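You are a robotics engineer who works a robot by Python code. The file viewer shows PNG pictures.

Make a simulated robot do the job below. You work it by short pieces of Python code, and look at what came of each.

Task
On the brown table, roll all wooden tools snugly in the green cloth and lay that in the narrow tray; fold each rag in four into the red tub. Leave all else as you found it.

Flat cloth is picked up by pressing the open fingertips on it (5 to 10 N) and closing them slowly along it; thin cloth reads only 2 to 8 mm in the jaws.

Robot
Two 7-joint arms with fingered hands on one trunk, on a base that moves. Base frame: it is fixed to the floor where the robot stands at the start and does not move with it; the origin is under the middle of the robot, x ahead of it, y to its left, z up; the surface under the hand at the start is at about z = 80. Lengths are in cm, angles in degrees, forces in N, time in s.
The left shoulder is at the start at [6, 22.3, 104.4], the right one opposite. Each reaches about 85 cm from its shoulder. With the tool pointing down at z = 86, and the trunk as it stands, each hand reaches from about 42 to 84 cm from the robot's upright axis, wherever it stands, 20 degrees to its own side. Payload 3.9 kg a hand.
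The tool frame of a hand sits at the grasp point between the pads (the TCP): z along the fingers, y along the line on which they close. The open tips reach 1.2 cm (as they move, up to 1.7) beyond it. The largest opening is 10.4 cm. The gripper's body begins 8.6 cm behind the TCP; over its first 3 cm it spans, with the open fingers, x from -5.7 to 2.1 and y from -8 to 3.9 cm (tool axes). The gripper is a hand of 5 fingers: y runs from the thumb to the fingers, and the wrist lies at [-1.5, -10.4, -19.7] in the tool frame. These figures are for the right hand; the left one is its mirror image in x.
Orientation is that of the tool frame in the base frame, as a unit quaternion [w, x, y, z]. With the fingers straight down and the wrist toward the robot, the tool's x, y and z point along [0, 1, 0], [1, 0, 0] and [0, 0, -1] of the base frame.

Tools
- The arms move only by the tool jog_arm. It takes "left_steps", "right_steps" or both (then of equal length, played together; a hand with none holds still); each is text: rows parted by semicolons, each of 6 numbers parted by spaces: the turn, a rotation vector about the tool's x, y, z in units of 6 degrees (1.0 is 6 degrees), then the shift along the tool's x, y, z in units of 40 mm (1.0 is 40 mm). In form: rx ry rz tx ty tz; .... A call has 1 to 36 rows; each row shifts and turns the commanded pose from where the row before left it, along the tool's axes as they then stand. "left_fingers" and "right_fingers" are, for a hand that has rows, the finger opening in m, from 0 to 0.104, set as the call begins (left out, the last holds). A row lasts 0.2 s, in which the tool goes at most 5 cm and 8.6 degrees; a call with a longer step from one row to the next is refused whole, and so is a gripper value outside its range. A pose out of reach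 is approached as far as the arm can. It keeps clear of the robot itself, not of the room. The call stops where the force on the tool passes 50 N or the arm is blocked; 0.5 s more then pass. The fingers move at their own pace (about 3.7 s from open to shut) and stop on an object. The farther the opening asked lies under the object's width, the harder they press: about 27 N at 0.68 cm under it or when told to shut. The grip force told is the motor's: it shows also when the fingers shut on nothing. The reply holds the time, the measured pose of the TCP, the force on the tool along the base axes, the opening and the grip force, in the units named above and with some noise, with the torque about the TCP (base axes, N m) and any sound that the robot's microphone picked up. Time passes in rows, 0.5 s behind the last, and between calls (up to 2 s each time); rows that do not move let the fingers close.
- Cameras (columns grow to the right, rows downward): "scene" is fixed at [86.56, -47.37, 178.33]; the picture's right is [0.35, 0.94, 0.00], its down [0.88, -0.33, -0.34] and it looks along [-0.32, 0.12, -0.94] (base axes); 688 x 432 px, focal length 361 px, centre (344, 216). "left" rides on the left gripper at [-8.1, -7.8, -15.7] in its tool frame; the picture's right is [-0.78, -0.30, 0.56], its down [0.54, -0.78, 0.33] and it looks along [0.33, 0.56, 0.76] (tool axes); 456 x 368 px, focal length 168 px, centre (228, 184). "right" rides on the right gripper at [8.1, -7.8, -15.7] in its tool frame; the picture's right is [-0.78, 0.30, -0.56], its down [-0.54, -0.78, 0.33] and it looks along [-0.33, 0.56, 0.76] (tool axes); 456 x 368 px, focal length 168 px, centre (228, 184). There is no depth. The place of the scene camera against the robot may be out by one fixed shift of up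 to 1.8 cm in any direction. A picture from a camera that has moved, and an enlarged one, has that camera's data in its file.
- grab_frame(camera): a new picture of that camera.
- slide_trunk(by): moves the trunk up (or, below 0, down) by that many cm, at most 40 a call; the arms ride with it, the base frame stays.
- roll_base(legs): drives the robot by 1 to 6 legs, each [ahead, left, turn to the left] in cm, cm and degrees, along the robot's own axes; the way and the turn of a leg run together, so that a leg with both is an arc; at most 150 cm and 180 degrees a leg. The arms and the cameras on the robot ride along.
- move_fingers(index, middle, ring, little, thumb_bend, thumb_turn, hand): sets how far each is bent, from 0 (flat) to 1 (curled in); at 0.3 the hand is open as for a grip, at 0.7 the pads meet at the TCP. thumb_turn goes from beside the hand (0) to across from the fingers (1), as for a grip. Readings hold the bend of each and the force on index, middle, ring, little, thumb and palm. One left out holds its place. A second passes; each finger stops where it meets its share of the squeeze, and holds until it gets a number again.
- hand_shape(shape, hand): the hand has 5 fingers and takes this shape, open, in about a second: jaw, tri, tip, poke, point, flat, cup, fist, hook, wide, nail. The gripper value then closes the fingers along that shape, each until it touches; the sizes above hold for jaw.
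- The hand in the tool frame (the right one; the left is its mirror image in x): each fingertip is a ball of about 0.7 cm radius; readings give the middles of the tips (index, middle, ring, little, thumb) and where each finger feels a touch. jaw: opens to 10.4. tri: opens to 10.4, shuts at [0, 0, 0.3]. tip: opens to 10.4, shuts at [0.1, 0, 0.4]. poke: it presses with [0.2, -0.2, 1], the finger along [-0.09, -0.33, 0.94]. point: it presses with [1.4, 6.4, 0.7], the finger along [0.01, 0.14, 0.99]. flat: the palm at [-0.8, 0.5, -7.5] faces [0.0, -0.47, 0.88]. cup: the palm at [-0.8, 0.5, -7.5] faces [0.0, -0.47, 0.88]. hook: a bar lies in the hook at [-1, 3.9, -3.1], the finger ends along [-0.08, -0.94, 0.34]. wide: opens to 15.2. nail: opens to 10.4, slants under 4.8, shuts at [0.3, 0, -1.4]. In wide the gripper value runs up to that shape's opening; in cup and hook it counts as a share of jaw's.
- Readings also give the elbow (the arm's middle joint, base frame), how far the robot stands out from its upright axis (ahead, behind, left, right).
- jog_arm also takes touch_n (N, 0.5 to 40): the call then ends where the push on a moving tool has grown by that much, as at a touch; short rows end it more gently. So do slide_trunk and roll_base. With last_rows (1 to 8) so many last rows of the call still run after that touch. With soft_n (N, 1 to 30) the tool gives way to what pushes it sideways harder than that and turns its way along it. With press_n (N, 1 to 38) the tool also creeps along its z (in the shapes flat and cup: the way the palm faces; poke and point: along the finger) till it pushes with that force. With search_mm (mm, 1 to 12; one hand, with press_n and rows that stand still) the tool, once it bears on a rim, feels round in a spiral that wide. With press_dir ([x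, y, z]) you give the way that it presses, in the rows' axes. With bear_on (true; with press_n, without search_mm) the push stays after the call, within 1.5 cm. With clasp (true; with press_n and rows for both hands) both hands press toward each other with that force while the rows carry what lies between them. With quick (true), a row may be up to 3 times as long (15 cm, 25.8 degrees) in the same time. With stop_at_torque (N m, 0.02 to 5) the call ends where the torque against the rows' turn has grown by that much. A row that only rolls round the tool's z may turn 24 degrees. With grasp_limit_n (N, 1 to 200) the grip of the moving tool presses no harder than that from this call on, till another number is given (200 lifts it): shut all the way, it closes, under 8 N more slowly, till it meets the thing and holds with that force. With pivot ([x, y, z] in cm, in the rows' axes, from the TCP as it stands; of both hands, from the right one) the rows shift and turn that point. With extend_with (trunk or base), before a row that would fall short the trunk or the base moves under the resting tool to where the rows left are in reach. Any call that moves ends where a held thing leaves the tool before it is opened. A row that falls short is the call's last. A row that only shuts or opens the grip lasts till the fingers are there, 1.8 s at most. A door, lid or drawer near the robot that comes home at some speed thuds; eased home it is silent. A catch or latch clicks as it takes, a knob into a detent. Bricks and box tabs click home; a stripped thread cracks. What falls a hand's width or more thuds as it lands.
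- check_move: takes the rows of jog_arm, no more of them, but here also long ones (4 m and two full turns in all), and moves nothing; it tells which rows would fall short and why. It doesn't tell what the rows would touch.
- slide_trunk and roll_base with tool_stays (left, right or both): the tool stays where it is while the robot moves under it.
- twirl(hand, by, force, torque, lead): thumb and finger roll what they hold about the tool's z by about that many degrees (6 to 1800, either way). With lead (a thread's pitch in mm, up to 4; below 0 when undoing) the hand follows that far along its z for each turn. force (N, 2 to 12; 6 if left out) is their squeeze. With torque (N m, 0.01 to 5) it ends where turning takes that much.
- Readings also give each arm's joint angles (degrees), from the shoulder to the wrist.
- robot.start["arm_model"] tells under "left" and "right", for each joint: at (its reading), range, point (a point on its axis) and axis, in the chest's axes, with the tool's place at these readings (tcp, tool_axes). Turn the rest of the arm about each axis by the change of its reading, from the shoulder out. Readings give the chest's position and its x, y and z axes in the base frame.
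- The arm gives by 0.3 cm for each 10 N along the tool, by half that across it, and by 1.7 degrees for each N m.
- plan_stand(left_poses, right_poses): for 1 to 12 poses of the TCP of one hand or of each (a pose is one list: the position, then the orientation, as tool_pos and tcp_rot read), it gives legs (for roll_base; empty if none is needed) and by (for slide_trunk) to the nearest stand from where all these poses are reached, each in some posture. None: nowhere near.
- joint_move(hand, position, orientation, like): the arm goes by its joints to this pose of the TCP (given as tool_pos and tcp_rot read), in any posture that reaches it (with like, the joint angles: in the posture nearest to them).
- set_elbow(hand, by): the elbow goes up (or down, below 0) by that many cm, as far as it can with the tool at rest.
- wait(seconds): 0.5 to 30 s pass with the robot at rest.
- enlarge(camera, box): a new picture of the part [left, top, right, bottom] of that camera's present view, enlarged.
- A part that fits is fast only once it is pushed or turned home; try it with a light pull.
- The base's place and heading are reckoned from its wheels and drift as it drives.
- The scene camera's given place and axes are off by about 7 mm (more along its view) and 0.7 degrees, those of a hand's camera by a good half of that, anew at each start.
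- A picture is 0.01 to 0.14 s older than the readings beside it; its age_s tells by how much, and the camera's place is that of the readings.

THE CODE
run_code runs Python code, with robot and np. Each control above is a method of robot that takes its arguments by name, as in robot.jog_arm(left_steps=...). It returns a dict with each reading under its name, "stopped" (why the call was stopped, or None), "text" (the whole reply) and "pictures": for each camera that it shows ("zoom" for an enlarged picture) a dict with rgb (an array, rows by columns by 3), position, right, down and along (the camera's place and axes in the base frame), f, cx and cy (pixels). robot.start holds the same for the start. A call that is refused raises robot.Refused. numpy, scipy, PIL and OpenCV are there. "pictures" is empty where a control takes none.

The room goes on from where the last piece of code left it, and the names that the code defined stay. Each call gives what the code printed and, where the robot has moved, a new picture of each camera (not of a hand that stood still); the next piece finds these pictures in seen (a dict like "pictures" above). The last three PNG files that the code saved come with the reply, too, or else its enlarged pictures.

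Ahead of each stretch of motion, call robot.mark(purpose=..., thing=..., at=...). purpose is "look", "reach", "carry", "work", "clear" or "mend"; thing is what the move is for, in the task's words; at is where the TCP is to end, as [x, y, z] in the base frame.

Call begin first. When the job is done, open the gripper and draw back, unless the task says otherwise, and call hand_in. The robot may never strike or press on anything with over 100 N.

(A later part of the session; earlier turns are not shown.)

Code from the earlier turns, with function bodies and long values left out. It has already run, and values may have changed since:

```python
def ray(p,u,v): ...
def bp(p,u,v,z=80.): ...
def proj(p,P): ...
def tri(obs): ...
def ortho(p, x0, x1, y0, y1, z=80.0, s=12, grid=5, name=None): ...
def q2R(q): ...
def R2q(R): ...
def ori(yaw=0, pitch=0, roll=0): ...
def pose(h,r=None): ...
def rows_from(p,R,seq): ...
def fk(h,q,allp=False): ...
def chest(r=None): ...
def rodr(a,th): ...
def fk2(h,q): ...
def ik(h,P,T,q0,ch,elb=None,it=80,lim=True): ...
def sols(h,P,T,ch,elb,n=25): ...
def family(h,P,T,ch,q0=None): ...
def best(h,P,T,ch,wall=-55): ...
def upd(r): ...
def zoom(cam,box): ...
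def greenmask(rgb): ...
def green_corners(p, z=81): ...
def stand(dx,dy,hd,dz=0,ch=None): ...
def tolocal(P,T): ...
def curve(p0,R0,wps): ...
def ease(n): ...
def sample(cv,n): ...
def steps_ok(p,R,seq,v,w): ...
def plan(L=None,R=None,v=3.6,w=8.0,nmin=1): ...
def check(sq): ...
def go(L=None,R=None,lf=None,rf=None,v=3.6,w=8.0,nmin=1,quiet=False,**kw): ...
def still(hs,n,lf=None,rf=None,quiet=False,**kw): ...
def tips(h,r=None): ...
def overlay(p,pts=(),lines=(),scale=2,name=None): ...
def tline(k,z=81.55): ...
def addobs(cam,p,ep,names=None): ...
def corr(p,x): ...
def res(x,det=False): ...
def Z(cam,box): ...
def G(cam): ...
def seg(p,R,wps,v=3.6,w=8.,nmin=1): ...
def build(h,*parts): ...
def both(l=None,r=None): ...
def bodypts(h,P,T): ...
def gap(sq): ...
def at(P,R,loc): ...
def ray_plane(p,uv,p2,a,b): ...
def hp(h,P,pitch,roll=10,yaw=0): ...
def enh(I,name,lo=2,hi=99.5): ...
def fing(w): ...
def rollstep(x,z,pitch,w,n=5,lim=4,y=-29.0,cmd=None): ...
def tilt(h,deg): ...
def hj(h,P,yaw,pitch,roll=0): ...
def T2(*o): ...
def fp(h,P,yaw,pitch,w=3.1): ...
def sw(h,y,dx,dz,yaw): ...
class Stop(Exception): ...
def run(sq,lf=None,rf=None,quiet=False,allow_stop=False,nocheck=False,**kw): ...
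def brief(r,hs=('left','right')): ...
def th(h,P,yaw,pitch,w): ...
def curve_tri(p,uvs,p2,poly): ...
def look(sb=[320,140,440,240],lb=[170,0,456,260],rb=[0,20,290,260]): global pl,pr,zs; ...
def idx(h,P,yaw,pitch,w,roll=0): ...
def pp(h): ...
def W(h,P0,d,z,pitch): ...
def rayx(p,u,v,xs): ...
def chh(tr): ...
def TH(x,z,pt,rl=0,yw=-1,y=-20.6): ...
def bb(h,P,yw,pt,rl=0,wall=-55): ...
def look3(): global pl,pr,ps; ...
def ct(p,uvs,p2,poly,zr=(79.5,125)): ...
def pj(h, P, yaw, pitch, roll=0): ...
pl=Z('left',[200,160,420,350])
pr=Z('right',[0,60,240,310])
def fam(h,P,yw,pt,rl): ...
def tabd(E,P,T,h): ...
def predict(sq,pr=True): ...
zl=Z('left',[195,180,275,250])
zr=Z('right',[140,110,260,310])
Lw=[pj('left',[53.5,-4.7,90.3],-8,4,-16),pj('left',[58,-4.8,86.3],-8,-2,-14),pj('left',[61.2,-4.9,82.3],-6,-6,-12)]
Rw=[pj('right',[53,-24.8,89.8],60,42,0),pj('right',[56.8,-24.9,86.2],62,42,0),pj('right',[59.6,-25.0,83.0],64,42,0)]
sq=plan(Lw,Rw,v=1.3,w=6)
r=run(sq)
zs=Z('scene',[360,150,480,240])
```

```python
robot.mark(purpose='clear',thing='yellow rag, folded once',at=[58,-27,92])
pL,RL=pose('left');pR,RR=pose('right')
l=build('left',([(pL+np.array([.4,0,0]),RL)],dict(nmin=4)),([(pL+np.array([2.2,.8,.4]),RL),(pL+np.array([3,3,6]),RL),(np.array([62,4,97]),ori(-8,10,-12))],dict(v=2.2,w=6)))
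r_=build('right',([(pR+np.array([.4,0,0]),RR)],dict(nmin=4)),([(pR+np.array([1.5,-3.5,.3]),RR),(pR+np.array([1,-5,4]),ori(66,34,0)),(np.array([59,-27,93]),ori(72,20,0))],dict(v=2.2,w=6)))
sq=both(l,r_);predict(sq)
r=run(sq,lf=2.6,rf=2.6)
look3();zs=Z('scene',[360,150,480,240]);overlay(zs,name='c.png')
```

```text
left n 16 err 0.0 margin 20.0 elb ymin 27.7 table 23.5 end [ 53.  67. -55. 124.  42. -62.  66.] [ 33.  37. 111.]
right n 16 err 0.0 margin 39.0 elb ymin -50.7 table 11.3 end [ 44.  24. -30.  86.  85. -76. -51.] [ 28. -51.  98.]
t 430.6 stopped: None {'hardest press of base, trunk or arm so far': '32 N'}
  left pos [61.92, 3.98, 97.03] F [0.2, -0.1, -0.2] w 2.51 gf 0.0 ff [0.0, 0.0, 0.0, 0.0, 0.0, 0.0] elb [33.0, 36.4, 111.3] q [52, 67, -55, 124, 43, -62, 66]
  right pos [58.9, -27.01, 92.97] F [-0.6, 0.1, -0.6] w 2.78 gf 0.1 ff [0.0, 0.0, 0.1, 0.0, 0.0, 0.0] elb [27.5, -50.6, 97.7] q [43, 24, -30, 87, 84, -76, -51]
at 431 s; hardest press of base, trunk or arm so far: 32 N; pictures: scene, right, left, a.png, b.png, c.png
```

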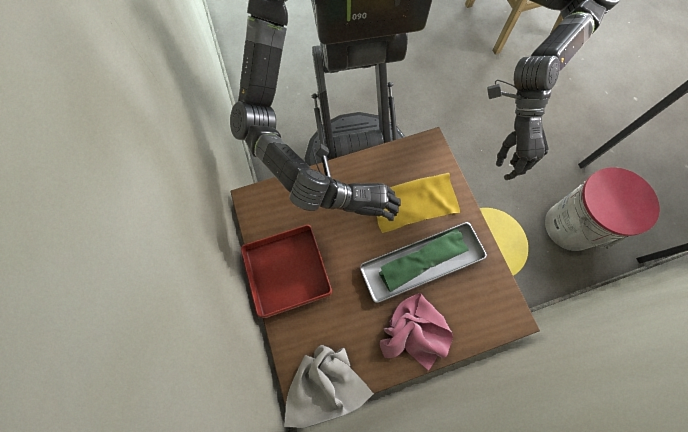

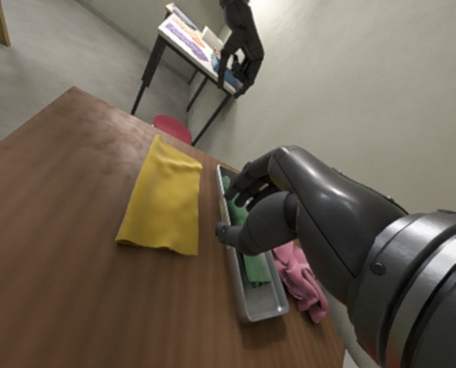

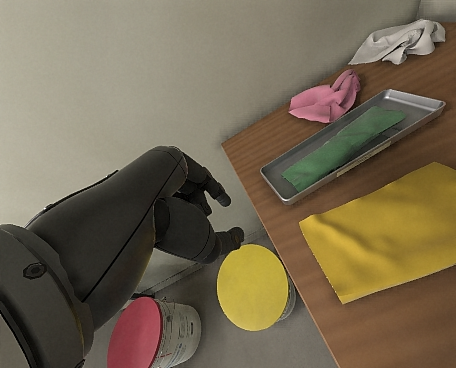

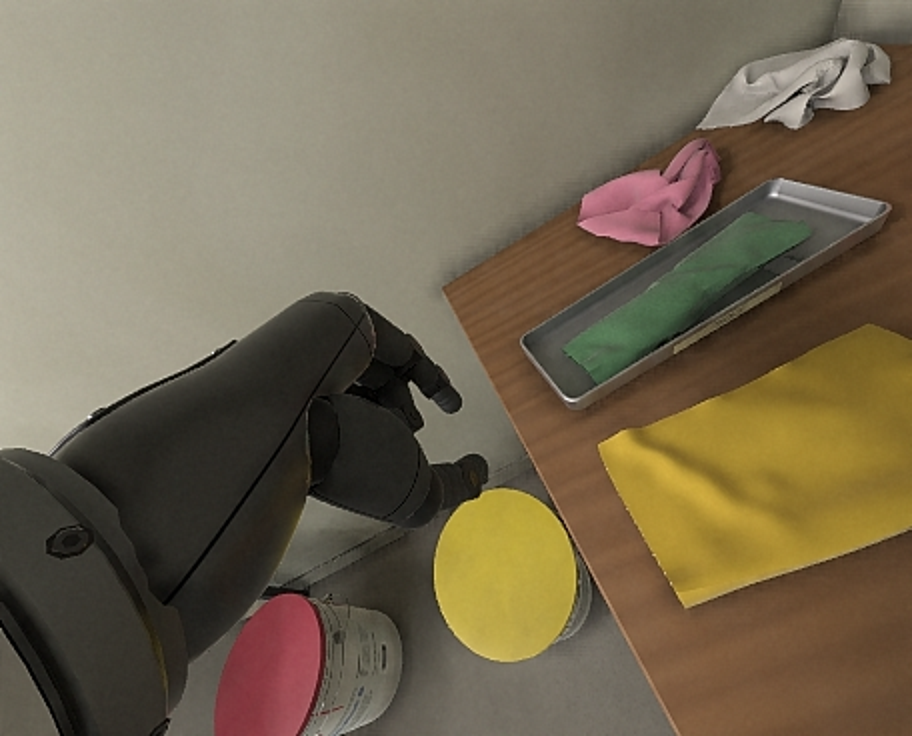

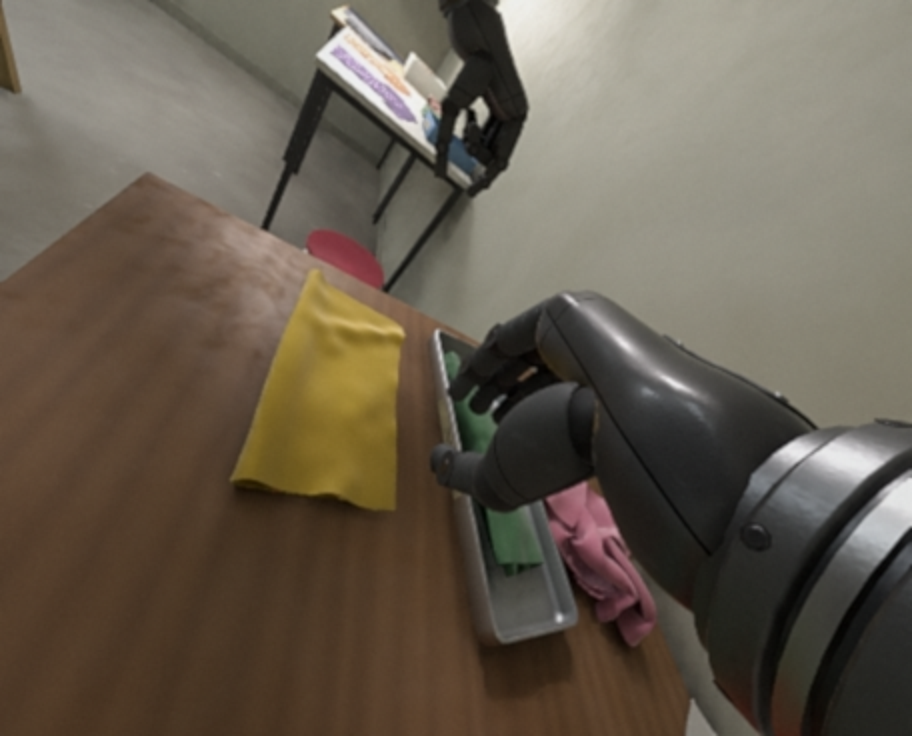

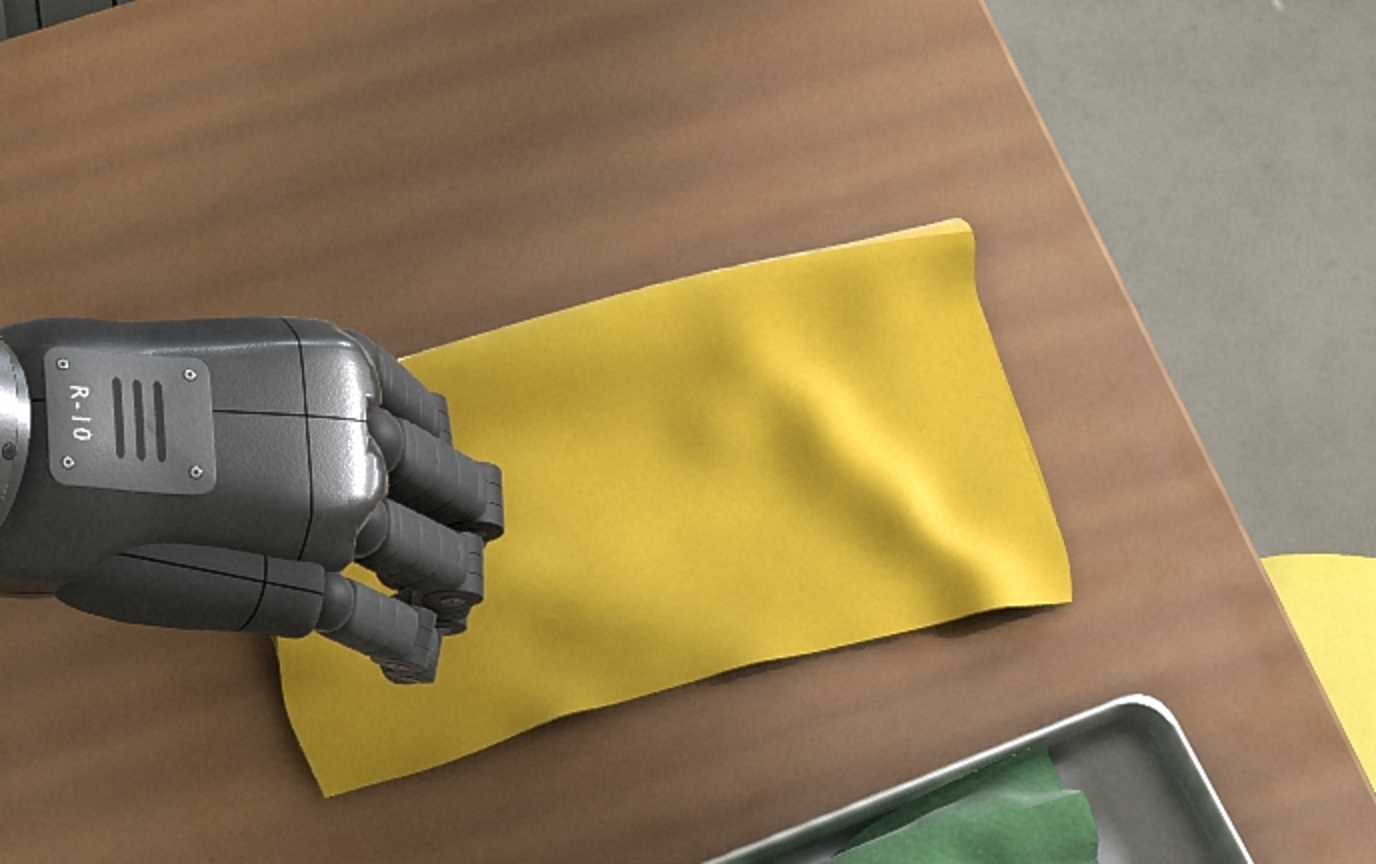

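```python
print('nearL',T2((zs,968,222),(pl,686,608)),'farL',T2((zs,1071,602),(pl,598,446)),'farR',T2((zs,326,797),(pr,394,510),(pl,869,323)))
print('nearR',bp(pr,231/2,482/2,80.8).round(1))
print([bp(zs,u/2,v/2,80.6).round(1).tolist() for u,v in [(600,296),(700,680),(280,660),(1020,420)]])
```

```text
nearL ([52.16, -1.77, 81.27], [0.27, 0.27]) farL ([64.42, -3.75, 80.18], [0.05, 0.05]) farR ([62.46, -27.09, 80.38], [0.13, 0.13, 0.05])
nearR [ 50.5 -26.6  80.8]
[[50.5, -13.0, 80.6], [63.0, -15.3, 80.6], [58.1, -26.7, 80.6], [58.7, -2.7, 80.6]]
at 431 s; hardest press of base, trunk or arm so far: 32 N; pictures: none, as the robot has not moved
```

```python
robot.mark(purpose='reach',thing='yellow rag: pinch the strip across its middle',at=[57.3,-14.8,81.8])
R2=ori(86,0,0)
sq=plan(None,[(np.array([57.8,-19,89]),ori(82,7,0)),(np.array([57.3,-14.9,85]),R2),(np.array([57.3,-14.8,82.1]),R2)],v=2.2,w=6);predict(sq)
r=run(sq,rf=5.2)
print(tips('right').round(2))
r=still(['right'],4,press_n=9)
print(tips('right').round(2))
zr=Z('right',[120,110,320,310]);overlay(zr,name='b.png')
```

```text
right n 11 err 0.0 margin 30.0 elb ymin -50.0 table 18.3 end [ 49.   7. -50.  72.  68. -77. -52.] [ 33. -41.  98.]
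t 433.1 stopped: None {'hardest press of base, trunk or arm so far': '32 N'}
  right pos [57.38, -14.74, 82.1] F [-0.7, 0.0, -0.2] w 5.08 gf 0.0 ff [0.0, 0.1, 0.0, 0.1, 0.0, 0.1] elb [32.6, -41.4, 98.0] q [49, 7, -50, 72, 68, -77, -52]
[[ 57.05 -11.39  81.76]
 [ 58.72 -11.5   81.71]
 [ 60.33 -11.52  82.07]
 [ 61.91 -11.51  83.3 ]
 [ 57.17 -18.16  81.79]]
t 434.5 stopped: None {'hardest press of base, trunk or arm so far': '32 N'}
  right pos [57.33, -14.63, 81.24] F [-1.0, -0.2, 10.5] w 5.16 gf 0.1 ff [0.0, 0.0, 0.0, 0.0, 0.0, 0.1] elb [32.4, -41.2, 97.7] q [48, 7, -51, 71, 68, -76, -53]
[[ 56.94 -11.44  80.87]
 [ 58.63 -11.44  80.85]
 [ 60.27 -11.41  81.24]
 [ 61.85 -11.39  82.48]
 [ 57.13 -18.05  80.92]]
at 434 s; hardest press of base, trunk or arm so far: 32 N; pictures: scene, right, b.png
```

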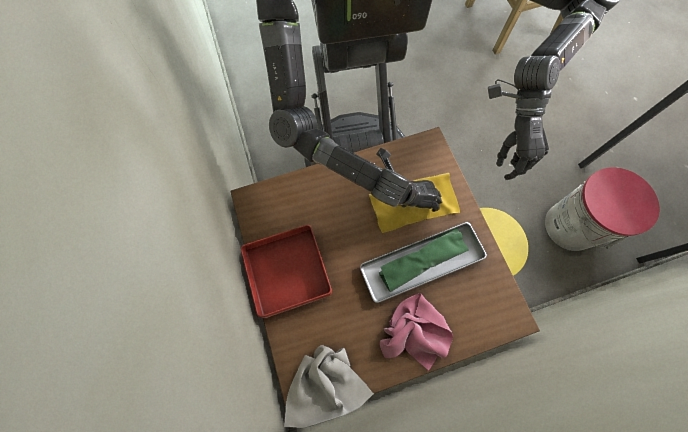

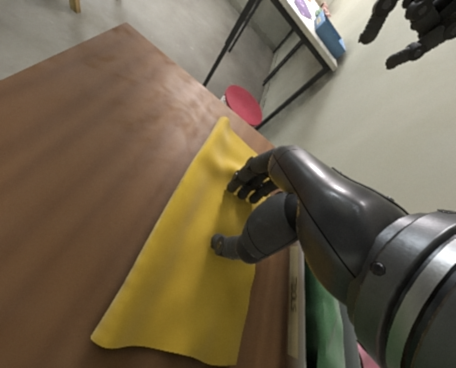

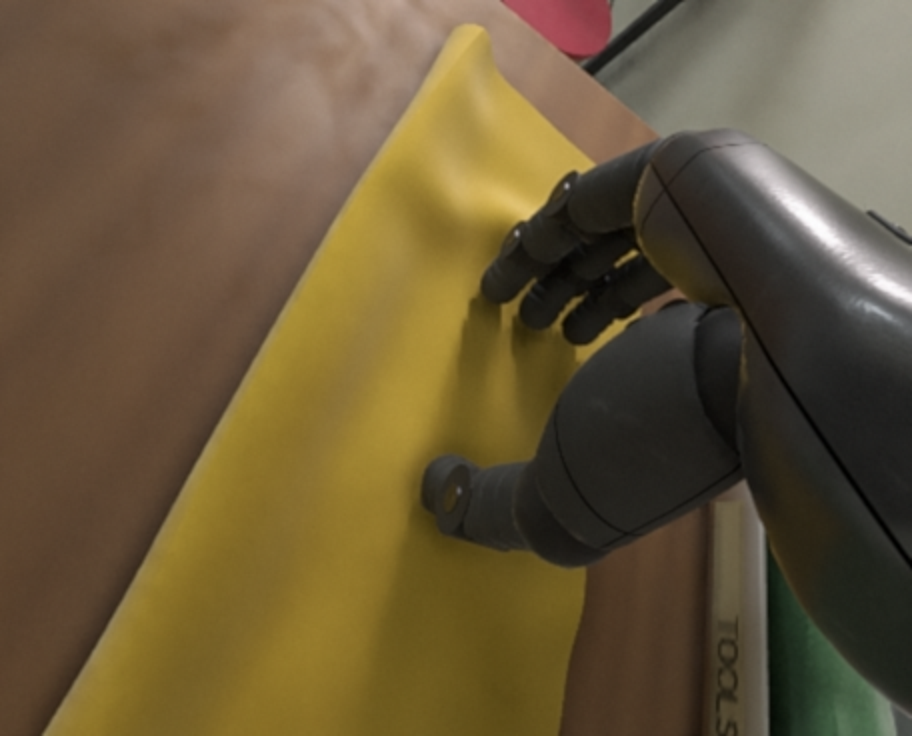

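```python
r=still(['right'],13,rf=0,press_n=9,grasp_limit_n=10)
t_=tips('right');print(t_.round(2))
zr=Z('right',[100,110,320,340]);overlay(zr,name='b.png')
zl=Z('left',[280,110,456,320]);overlay(zl,name='a.png')
zs=Z('scene',[360,150,480,240]);overlay(zs,name='c.png')
```

```text
t 439.6 stopped: None {'hardest press of base, trunk or arm so far': '32 N'}
  right pos [57.39, -14.63, 81.37] F [-1.2, -0.7, 8.8] w 0.0 gf 10.1 ff [0.1, 0.0, 0.0, 0.0, 0.0, 0.1] elb [32.5, -41.2, 97.8] q [48, 7, -51, 71, 68, -76, -53]
[[ 56.72 -14.27  80.94]
 [ 58.52 -14.35  80.85]
 [ 60.11 -14.77  81.29]
 [ 61.72 -14.85  82.54]
 [ 57.16 -16.01  80.96]]
at 440 s; hardest press of base, trunk or arm so far: 32 N; pictures: scene, right, b.png, a.png, c.png
```

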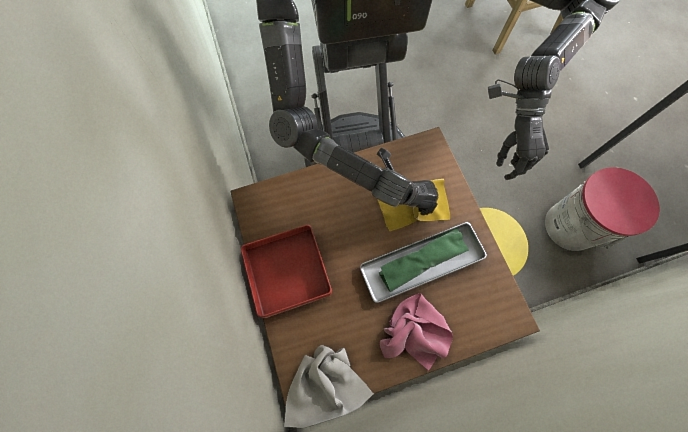

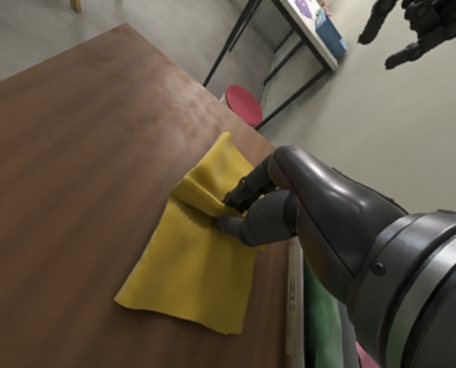

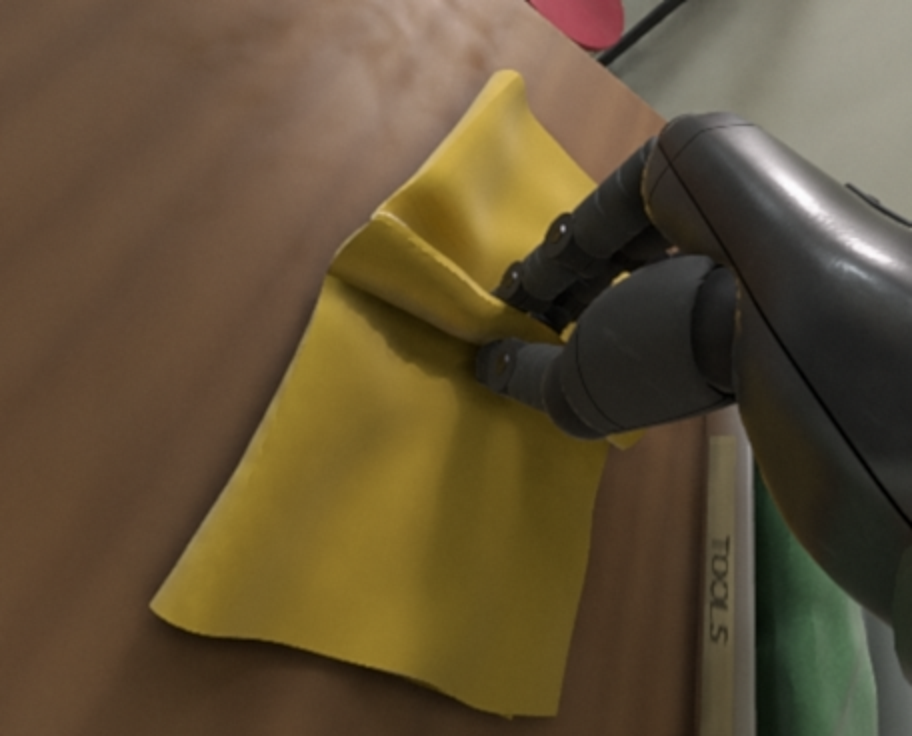

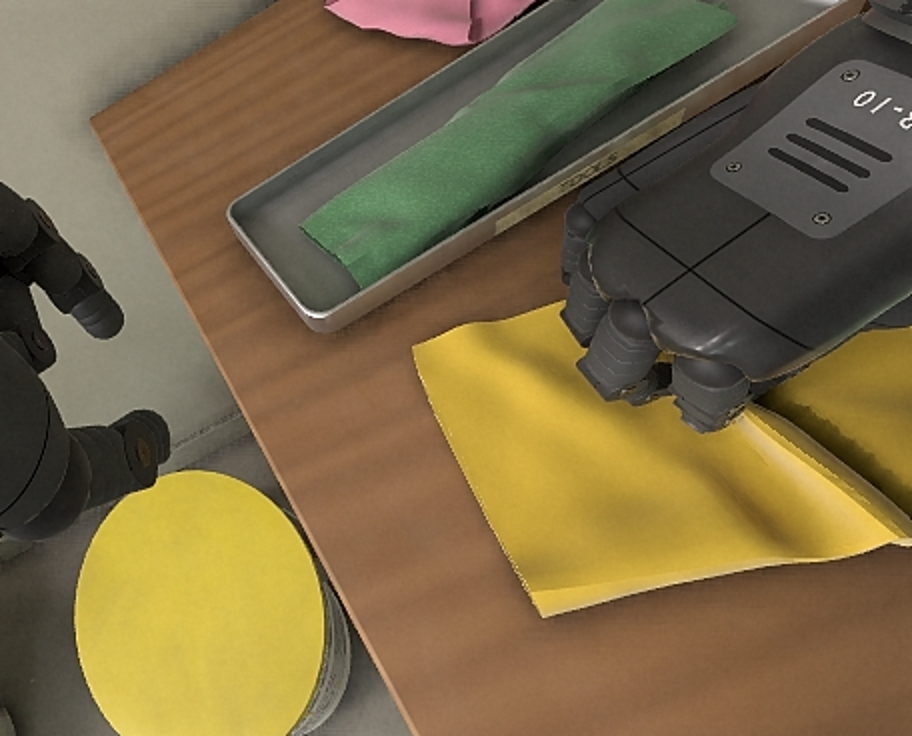

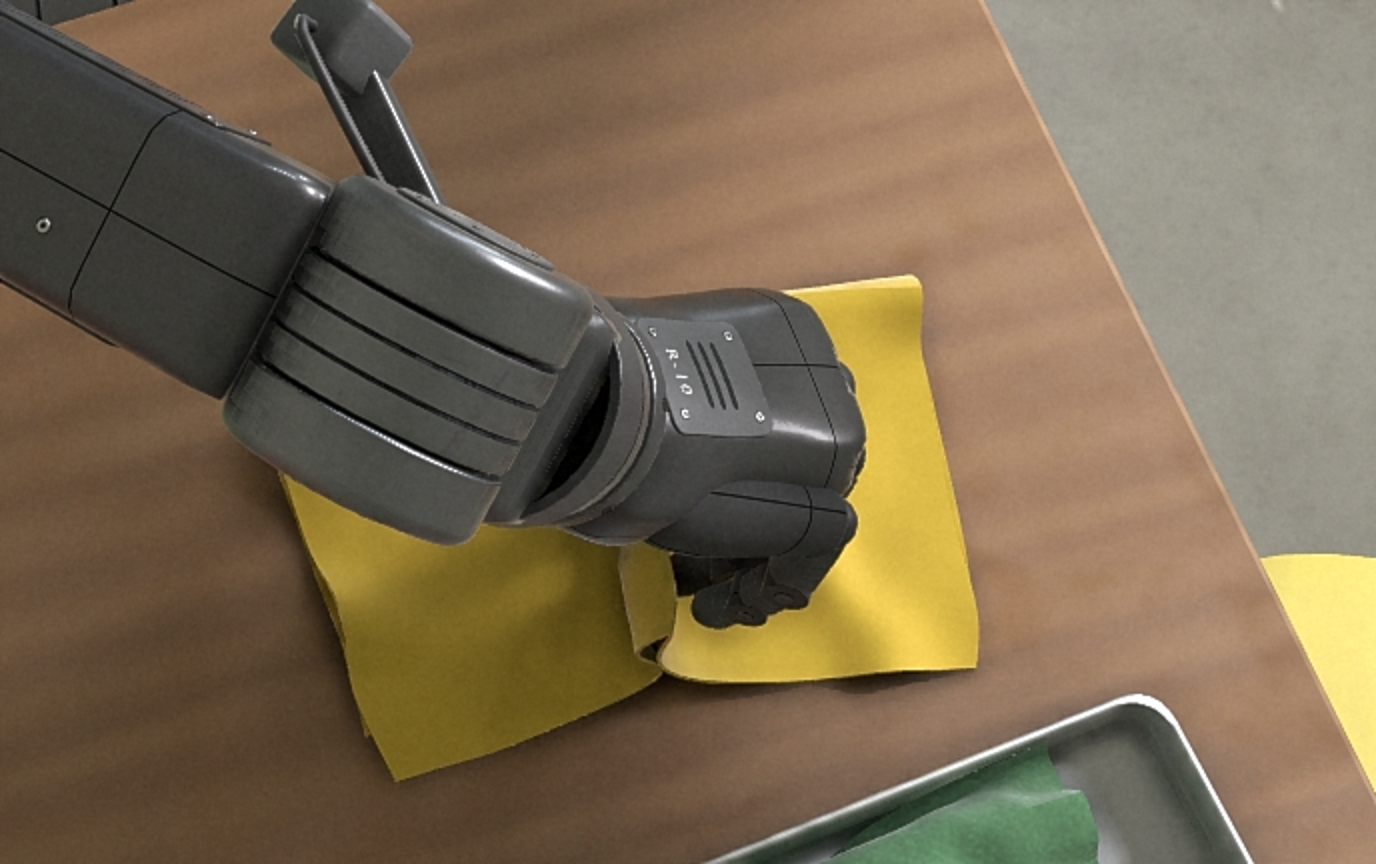

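```python
robot.mark(purpose='work',thing='yellow rag: second fold, lift it by its middle',at=[58,-22,99])
p,R=pose('right')
sq=plan(None,[(p+np.array([0,0,5]),R),(np.array([57.5,-16,93]),ori(80,2,0)),(np.array([58,-22,99]),ori(62,8,0))],v=1.6,w=6);predict(sq)
r=run(sq)
print(tips('right').round(2))
look3();zs=Z('scene',[225,205,345,330]);overlay(zs,name='c.png')
```

```text
right n 16 err 0.0 margin 30.0 elb ymin -48.3 table 18.3 end [ 52.  19. -36.  97.  68. -83. -21.] [ 32. -48. 101.]
t 443.2 stopped: None {'hardest press of base, trunk or arm so far': '32 N'}
  right pos [57.98, -22.11, 98.46] F [-1.4, 0.0, -0.9] w 0.0 gf 9.8 ff [0.0, 0.0, 0.0, 0.0, 0.1, 0.0] elb [31.6, -48.5, 100.5] q [52, 19, -36, 98, 67, -83, -20]
[[ 57.56 -21.35  98.11]
 [ 59.07 -22.42  98.08]
 [ 60.4  -23.35  98.37]
 [ 61.77 -24.24  99.6 ]
 [ 57.39 -23.17  97.89]]
at 444 s; hardest press of base, trunk or arm so far: 32 N; pictures: scene, right, a.png, b.png, c.png
```

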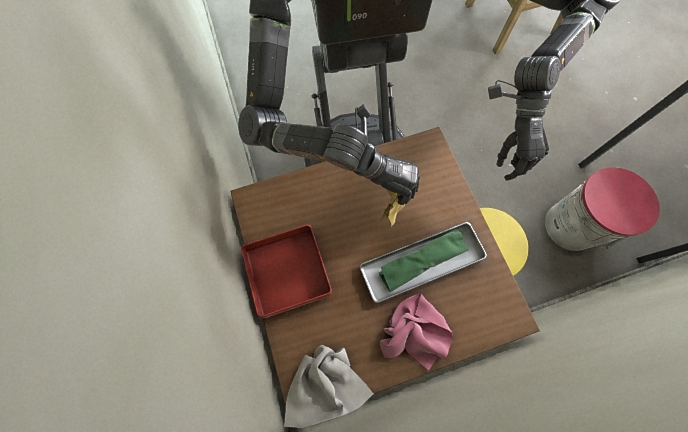

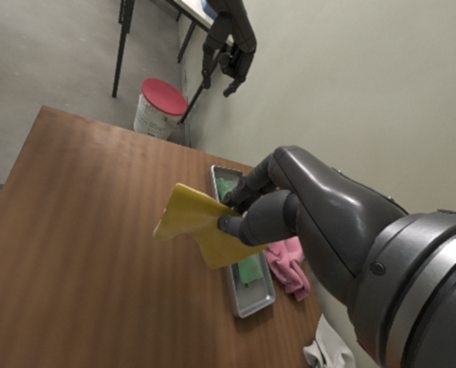

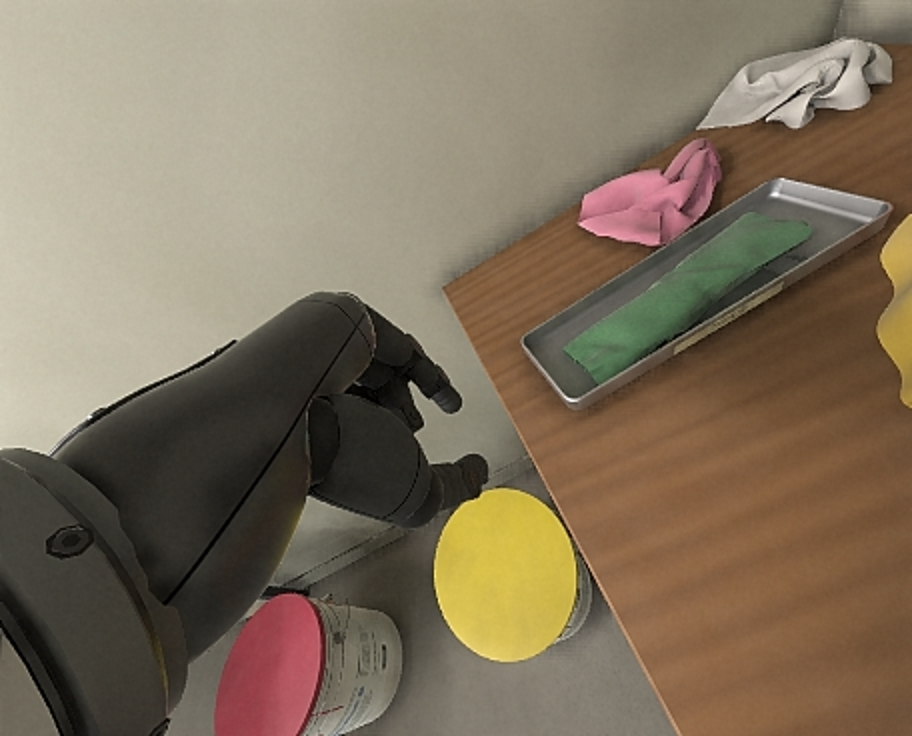

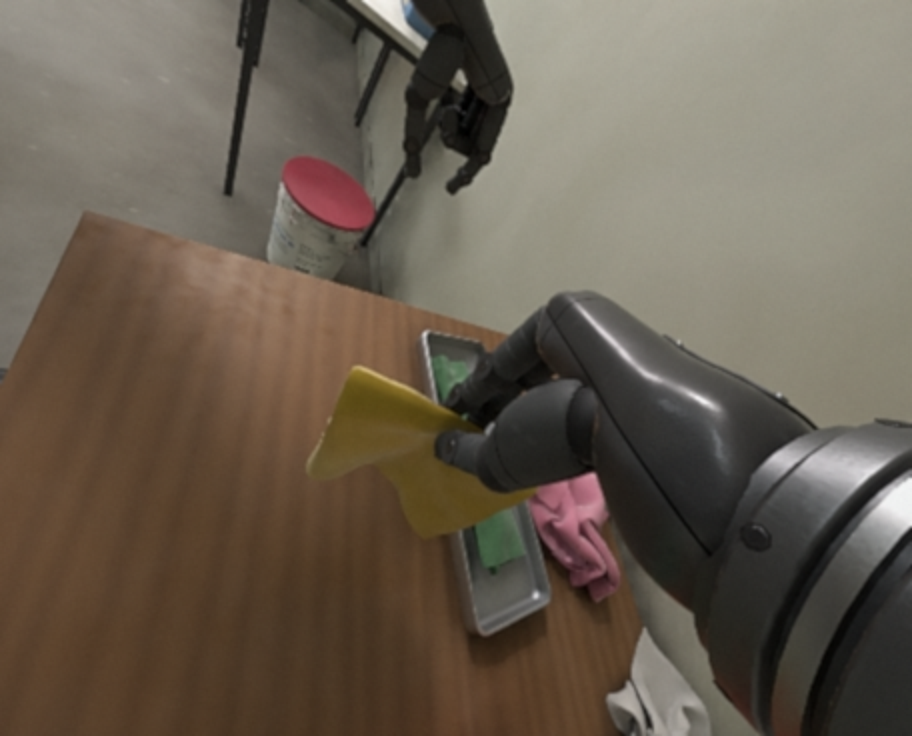

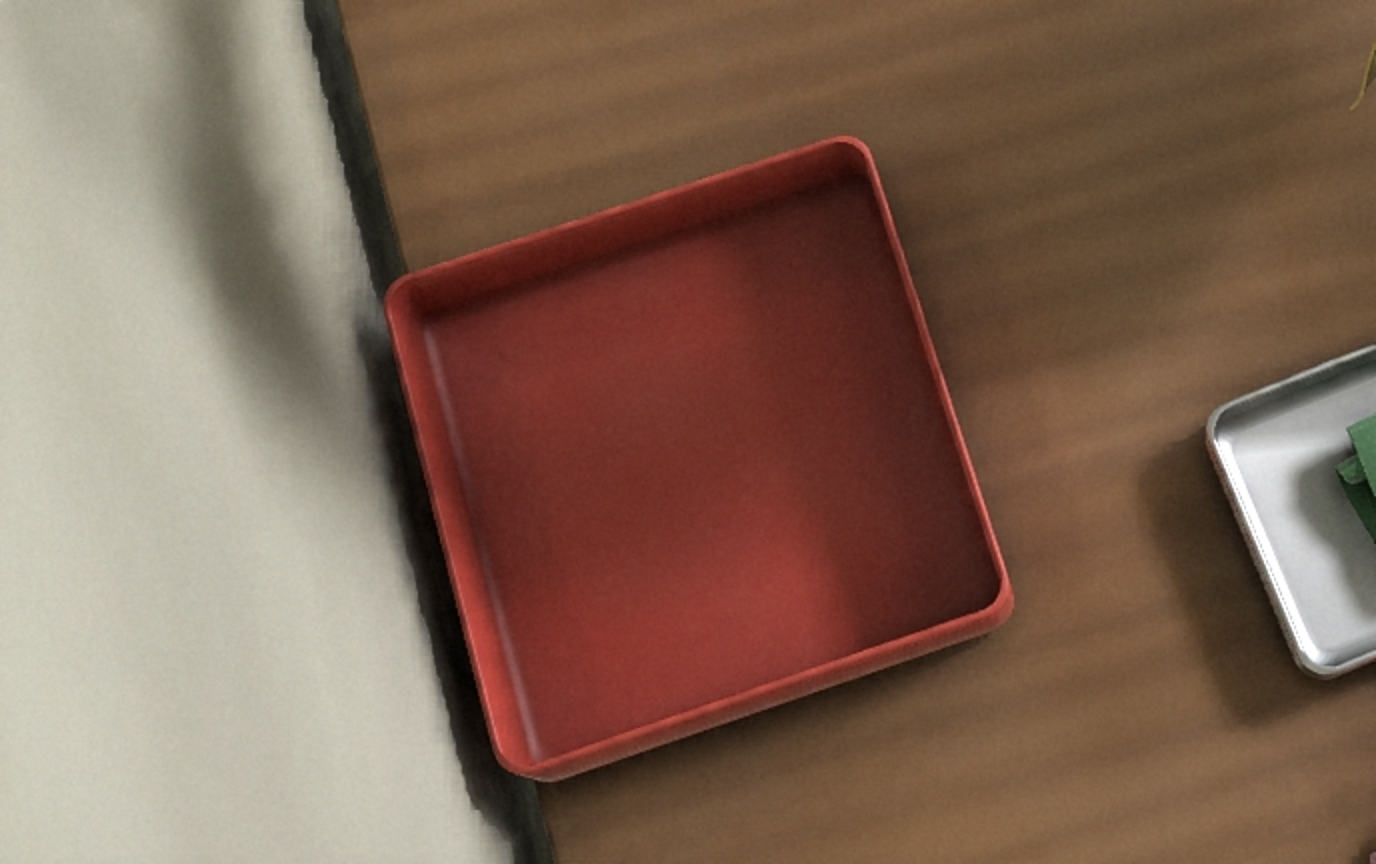

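```python
print([bp(zs,u/2,v/2,85.8).round(1).tolist() for u,v in [(865,132),(382,285),(502,783),(1013,607)]])
zr=Z('right',[130,160,290,290]);overlay(zr,name='b.png')
zl=Z('left',[396,90,456,220]);overlay(zl,name='a.png')
z2=Z('scene',[365,180,425,235]);overlay(z2,name='c.png')
ch=chest()
for P in ([69,-55,94],[60,-55,83.5]):
  for o in ((0,10,0),(0,20,0),(-10,15,0),(0,15,-10)):
    print(P,o,[(a,b,c) for a,b,c in fam('right',P,*o) if c[1]>-57])
```

```text
[[54.9, -45.1, 85.8], [54.3, -64.2, 85.8], [73.5, -64.9, 85.8], [73.9, -45.8, 85.8]]
[69, -55, 94] (0, 10, 0) [(0, 33, [31, -45, 98]), (15, 41, [29, -49, 98]), (30, 46, [27, -53, 100])]
[69, -55, 94] (0, 20, 0) [(0, 33, [28, -44, 95]), (15, 42, [26, -49, 96]), (30, 52, [25, -53, 98])]
[69, -55, 94] (-10, 15, 0) [(0, 31, [29, -43, 96]), (15, 40, [28, -48, 96]), (30, 49, [26, -52, 98]), (45, 54, [25, -56, 101])]
[69, -55, 94] (0, 15, -10) [(0, 31, [29, -43, 96]), (15, 40, [28, -48, 96]), (30, 50, [26, -52, 98]), (45, 55, [25, -56, 101])]
[60, -55, 83.5] (0, 10, 0) [(0, 31, [22, -42, 90]), (15, 41, [19, -47, 91]), (30, 51, [18, -52, 93]), (45, 53, [16, -56, 96])]
[60, -55, 83.5] (0, 20, 0) [(0, 29, [19, -41, 89]), (15, 39, [16, -46, 90]), (30, 50, [14, -51, 92]), (45, 50, [13, -55, 95])]
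[60, -55, 83.5] (-10, 15, 0) [(0, 28, [20, -40, 89]), (15, 39, [17, -46, 90]), (30, 48, [16, -51, 92]), (45, 48, [15, -55, 95])]
[60, -55, 83.5] (0, 15, -10) [(0, 28, [20, -40, 89]), (15, 39, [17, -45, 90]), (30, 48, [16, -51, 92]), (45, 48, [15, -55, 95])]
at 444 s; hardest press of base, trunk or arm so far: 32 N; pictures: b.png, a.png, c.png
```

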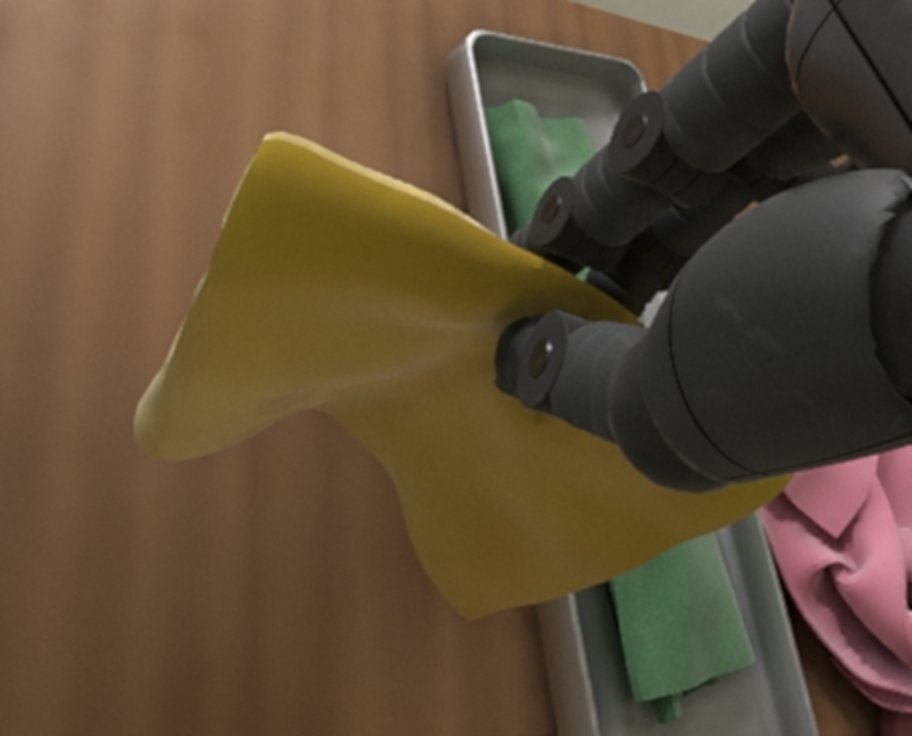

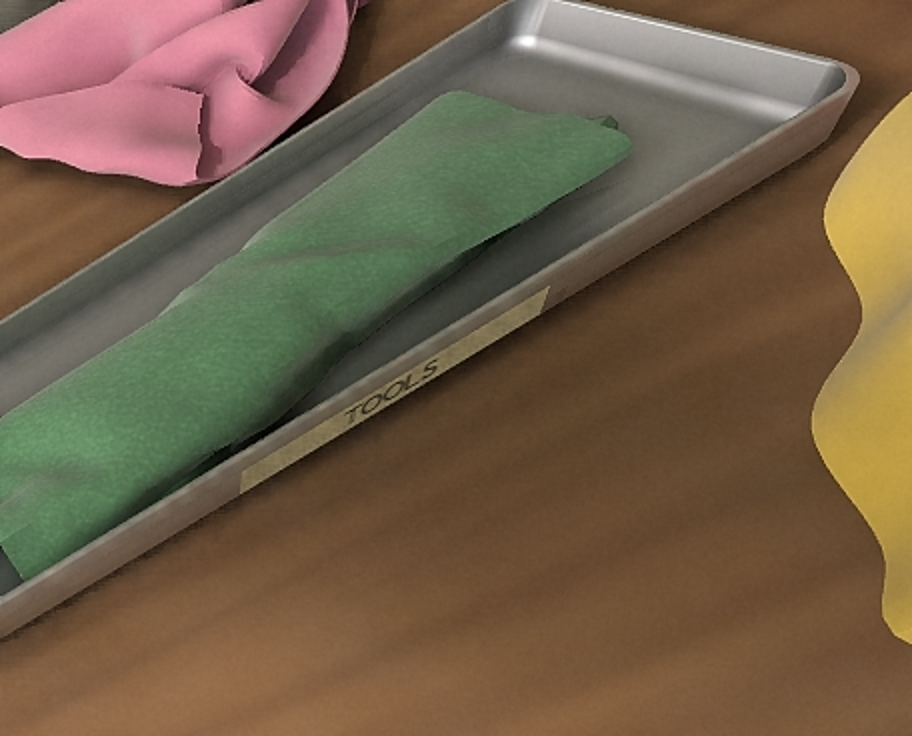

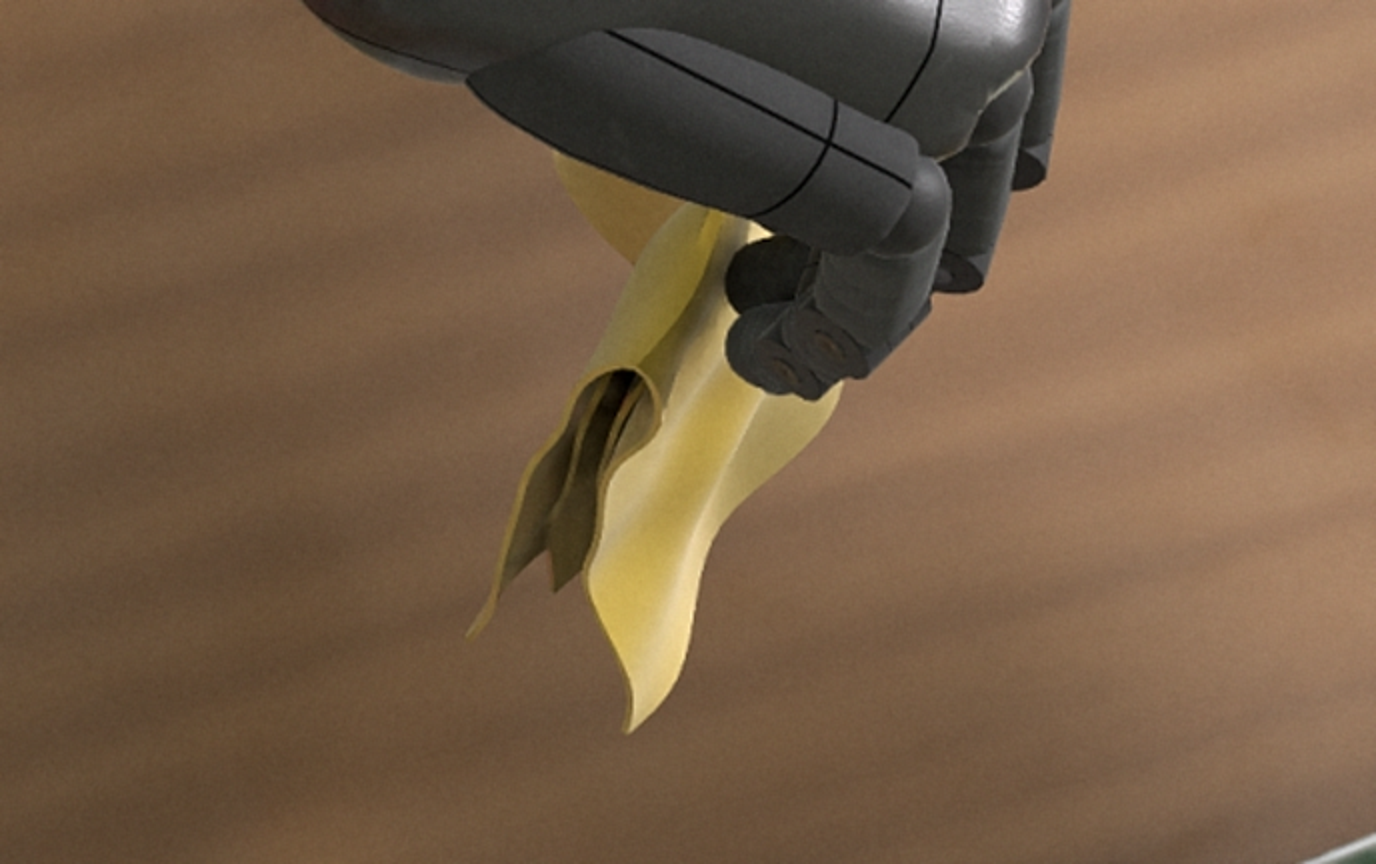

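```python
W=[(np.array([62,-38,99.5]),ori(28,14,0)),(np.array([68.5,-52,98]),ori(3,24,0)),(np.array([70.3,-54.8,92]),ori(-2,28,0))]
W2=[(np.array([66.5,-54.8,89.3]),ori(-2,28,0)),(np.array([62.8,-54.8,86.5]),ori(-2,24,0)),(np.array([60.8,-54.8,84]),ori(-2,18,0))]
s=build('right',(W,dict(v=3.0,w=7)),(W2,dict(v=1.3,w=6)))
sq={'right':s};predict(sq);print(check(sq))
A,ra=bodypts('right',*s[-1]);print(np.c_[A,ra].round(1))
```

```text
right n 29 err 0.0 margin 33.0 elb ymin -55.7 table 17.7 end [ 19.  36. -11.  93.  36. -48.   4.] [ 15. -55.  95.]
every row is in reach
[[ 48.8 -46.3  96.5   2.2]
 [ 48.8 -51.1  96.7   1. ]
 [ 48.8 -48.7  96.6   1. ]
 [ 44.8 -55.7  99.5   5. ]
 [ 48.7 -55.9  96.8   3.5]
 [ 52.8 -56.   94.    3.8]
 [ 57.2 -56.2  91.8   4. ]
 [ 61.1 -56.3  89.4   3. ]
 [ 60.8 -54.8  84.    1.5]
 [ 55.9 -54.6  87.7   2. ]]
at 444 s; hardest press of base, trunk or arm so far: 32 N; pictures: scene
```

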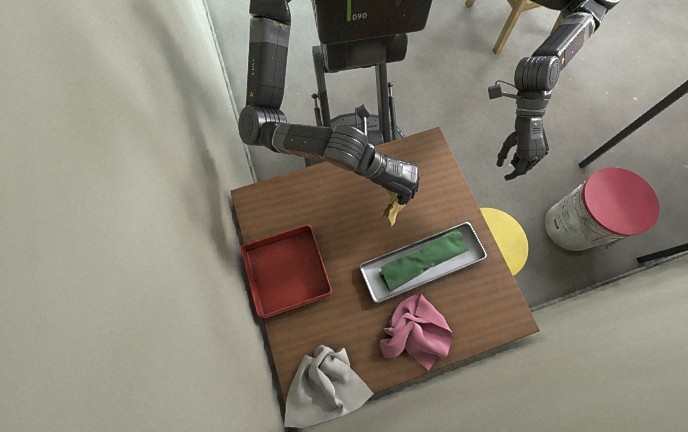

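```python
robot.mark(purpose='carry',thing='yellow rag, folded in four, into the red tub',at=[61.2,-54.8,84])
r=upd(robot.set_elbow(hand='right',by=-3));brief(r,['right'])
sq={'right':build('right',(W,dict(v=3.0,w=7)))};predict(sq)
r=run(sq)
zr=Z('right',[100,140,320,340]);overlay(zr,name='b.png')
zs=Z('scene',[225,205,345,330]);overlay(zs,name='c.png')
```

```text
t 444.8 stopped: None {'hardest press of base, trunk or arm so far': '32 N'}
  right pos [57.96, -22.14, 98.46] F [-0.7, 0.2, -0.6] w 0.0 gf 9.8 ff [0.1, 0.1, 0.0, 0.2, 0.0, 0.0] elb [31.4, -44.1, 97.7] q [47, 11, -26, 98, 59, -92, -25]
right n 17 err 0.0 margin 23.0 elb ymin -50.7 table 17.4 end [ 33.  21.  -1.  81.  32. -49. -13.] [ 24. -49.  94.]
t 449.2 stopped: None {'hardest press of base, trunk or arm so far': '32 N'}
  right pos [70.34, -54.83, 92.12] F [-0.8, 0.2, -0.4] w 0.0 gf 10.3 ff [0.1, 0.1, 0.1, 0.1, 0.1, 0.1] elb [23.6, -50.4, 94.8] q [34, 23, -4, 82, 33, -48, -9]
at 449 s; hardest press of base, trunk or arm so far: 32 N; pictures: scene, right, b.png, c.png
```

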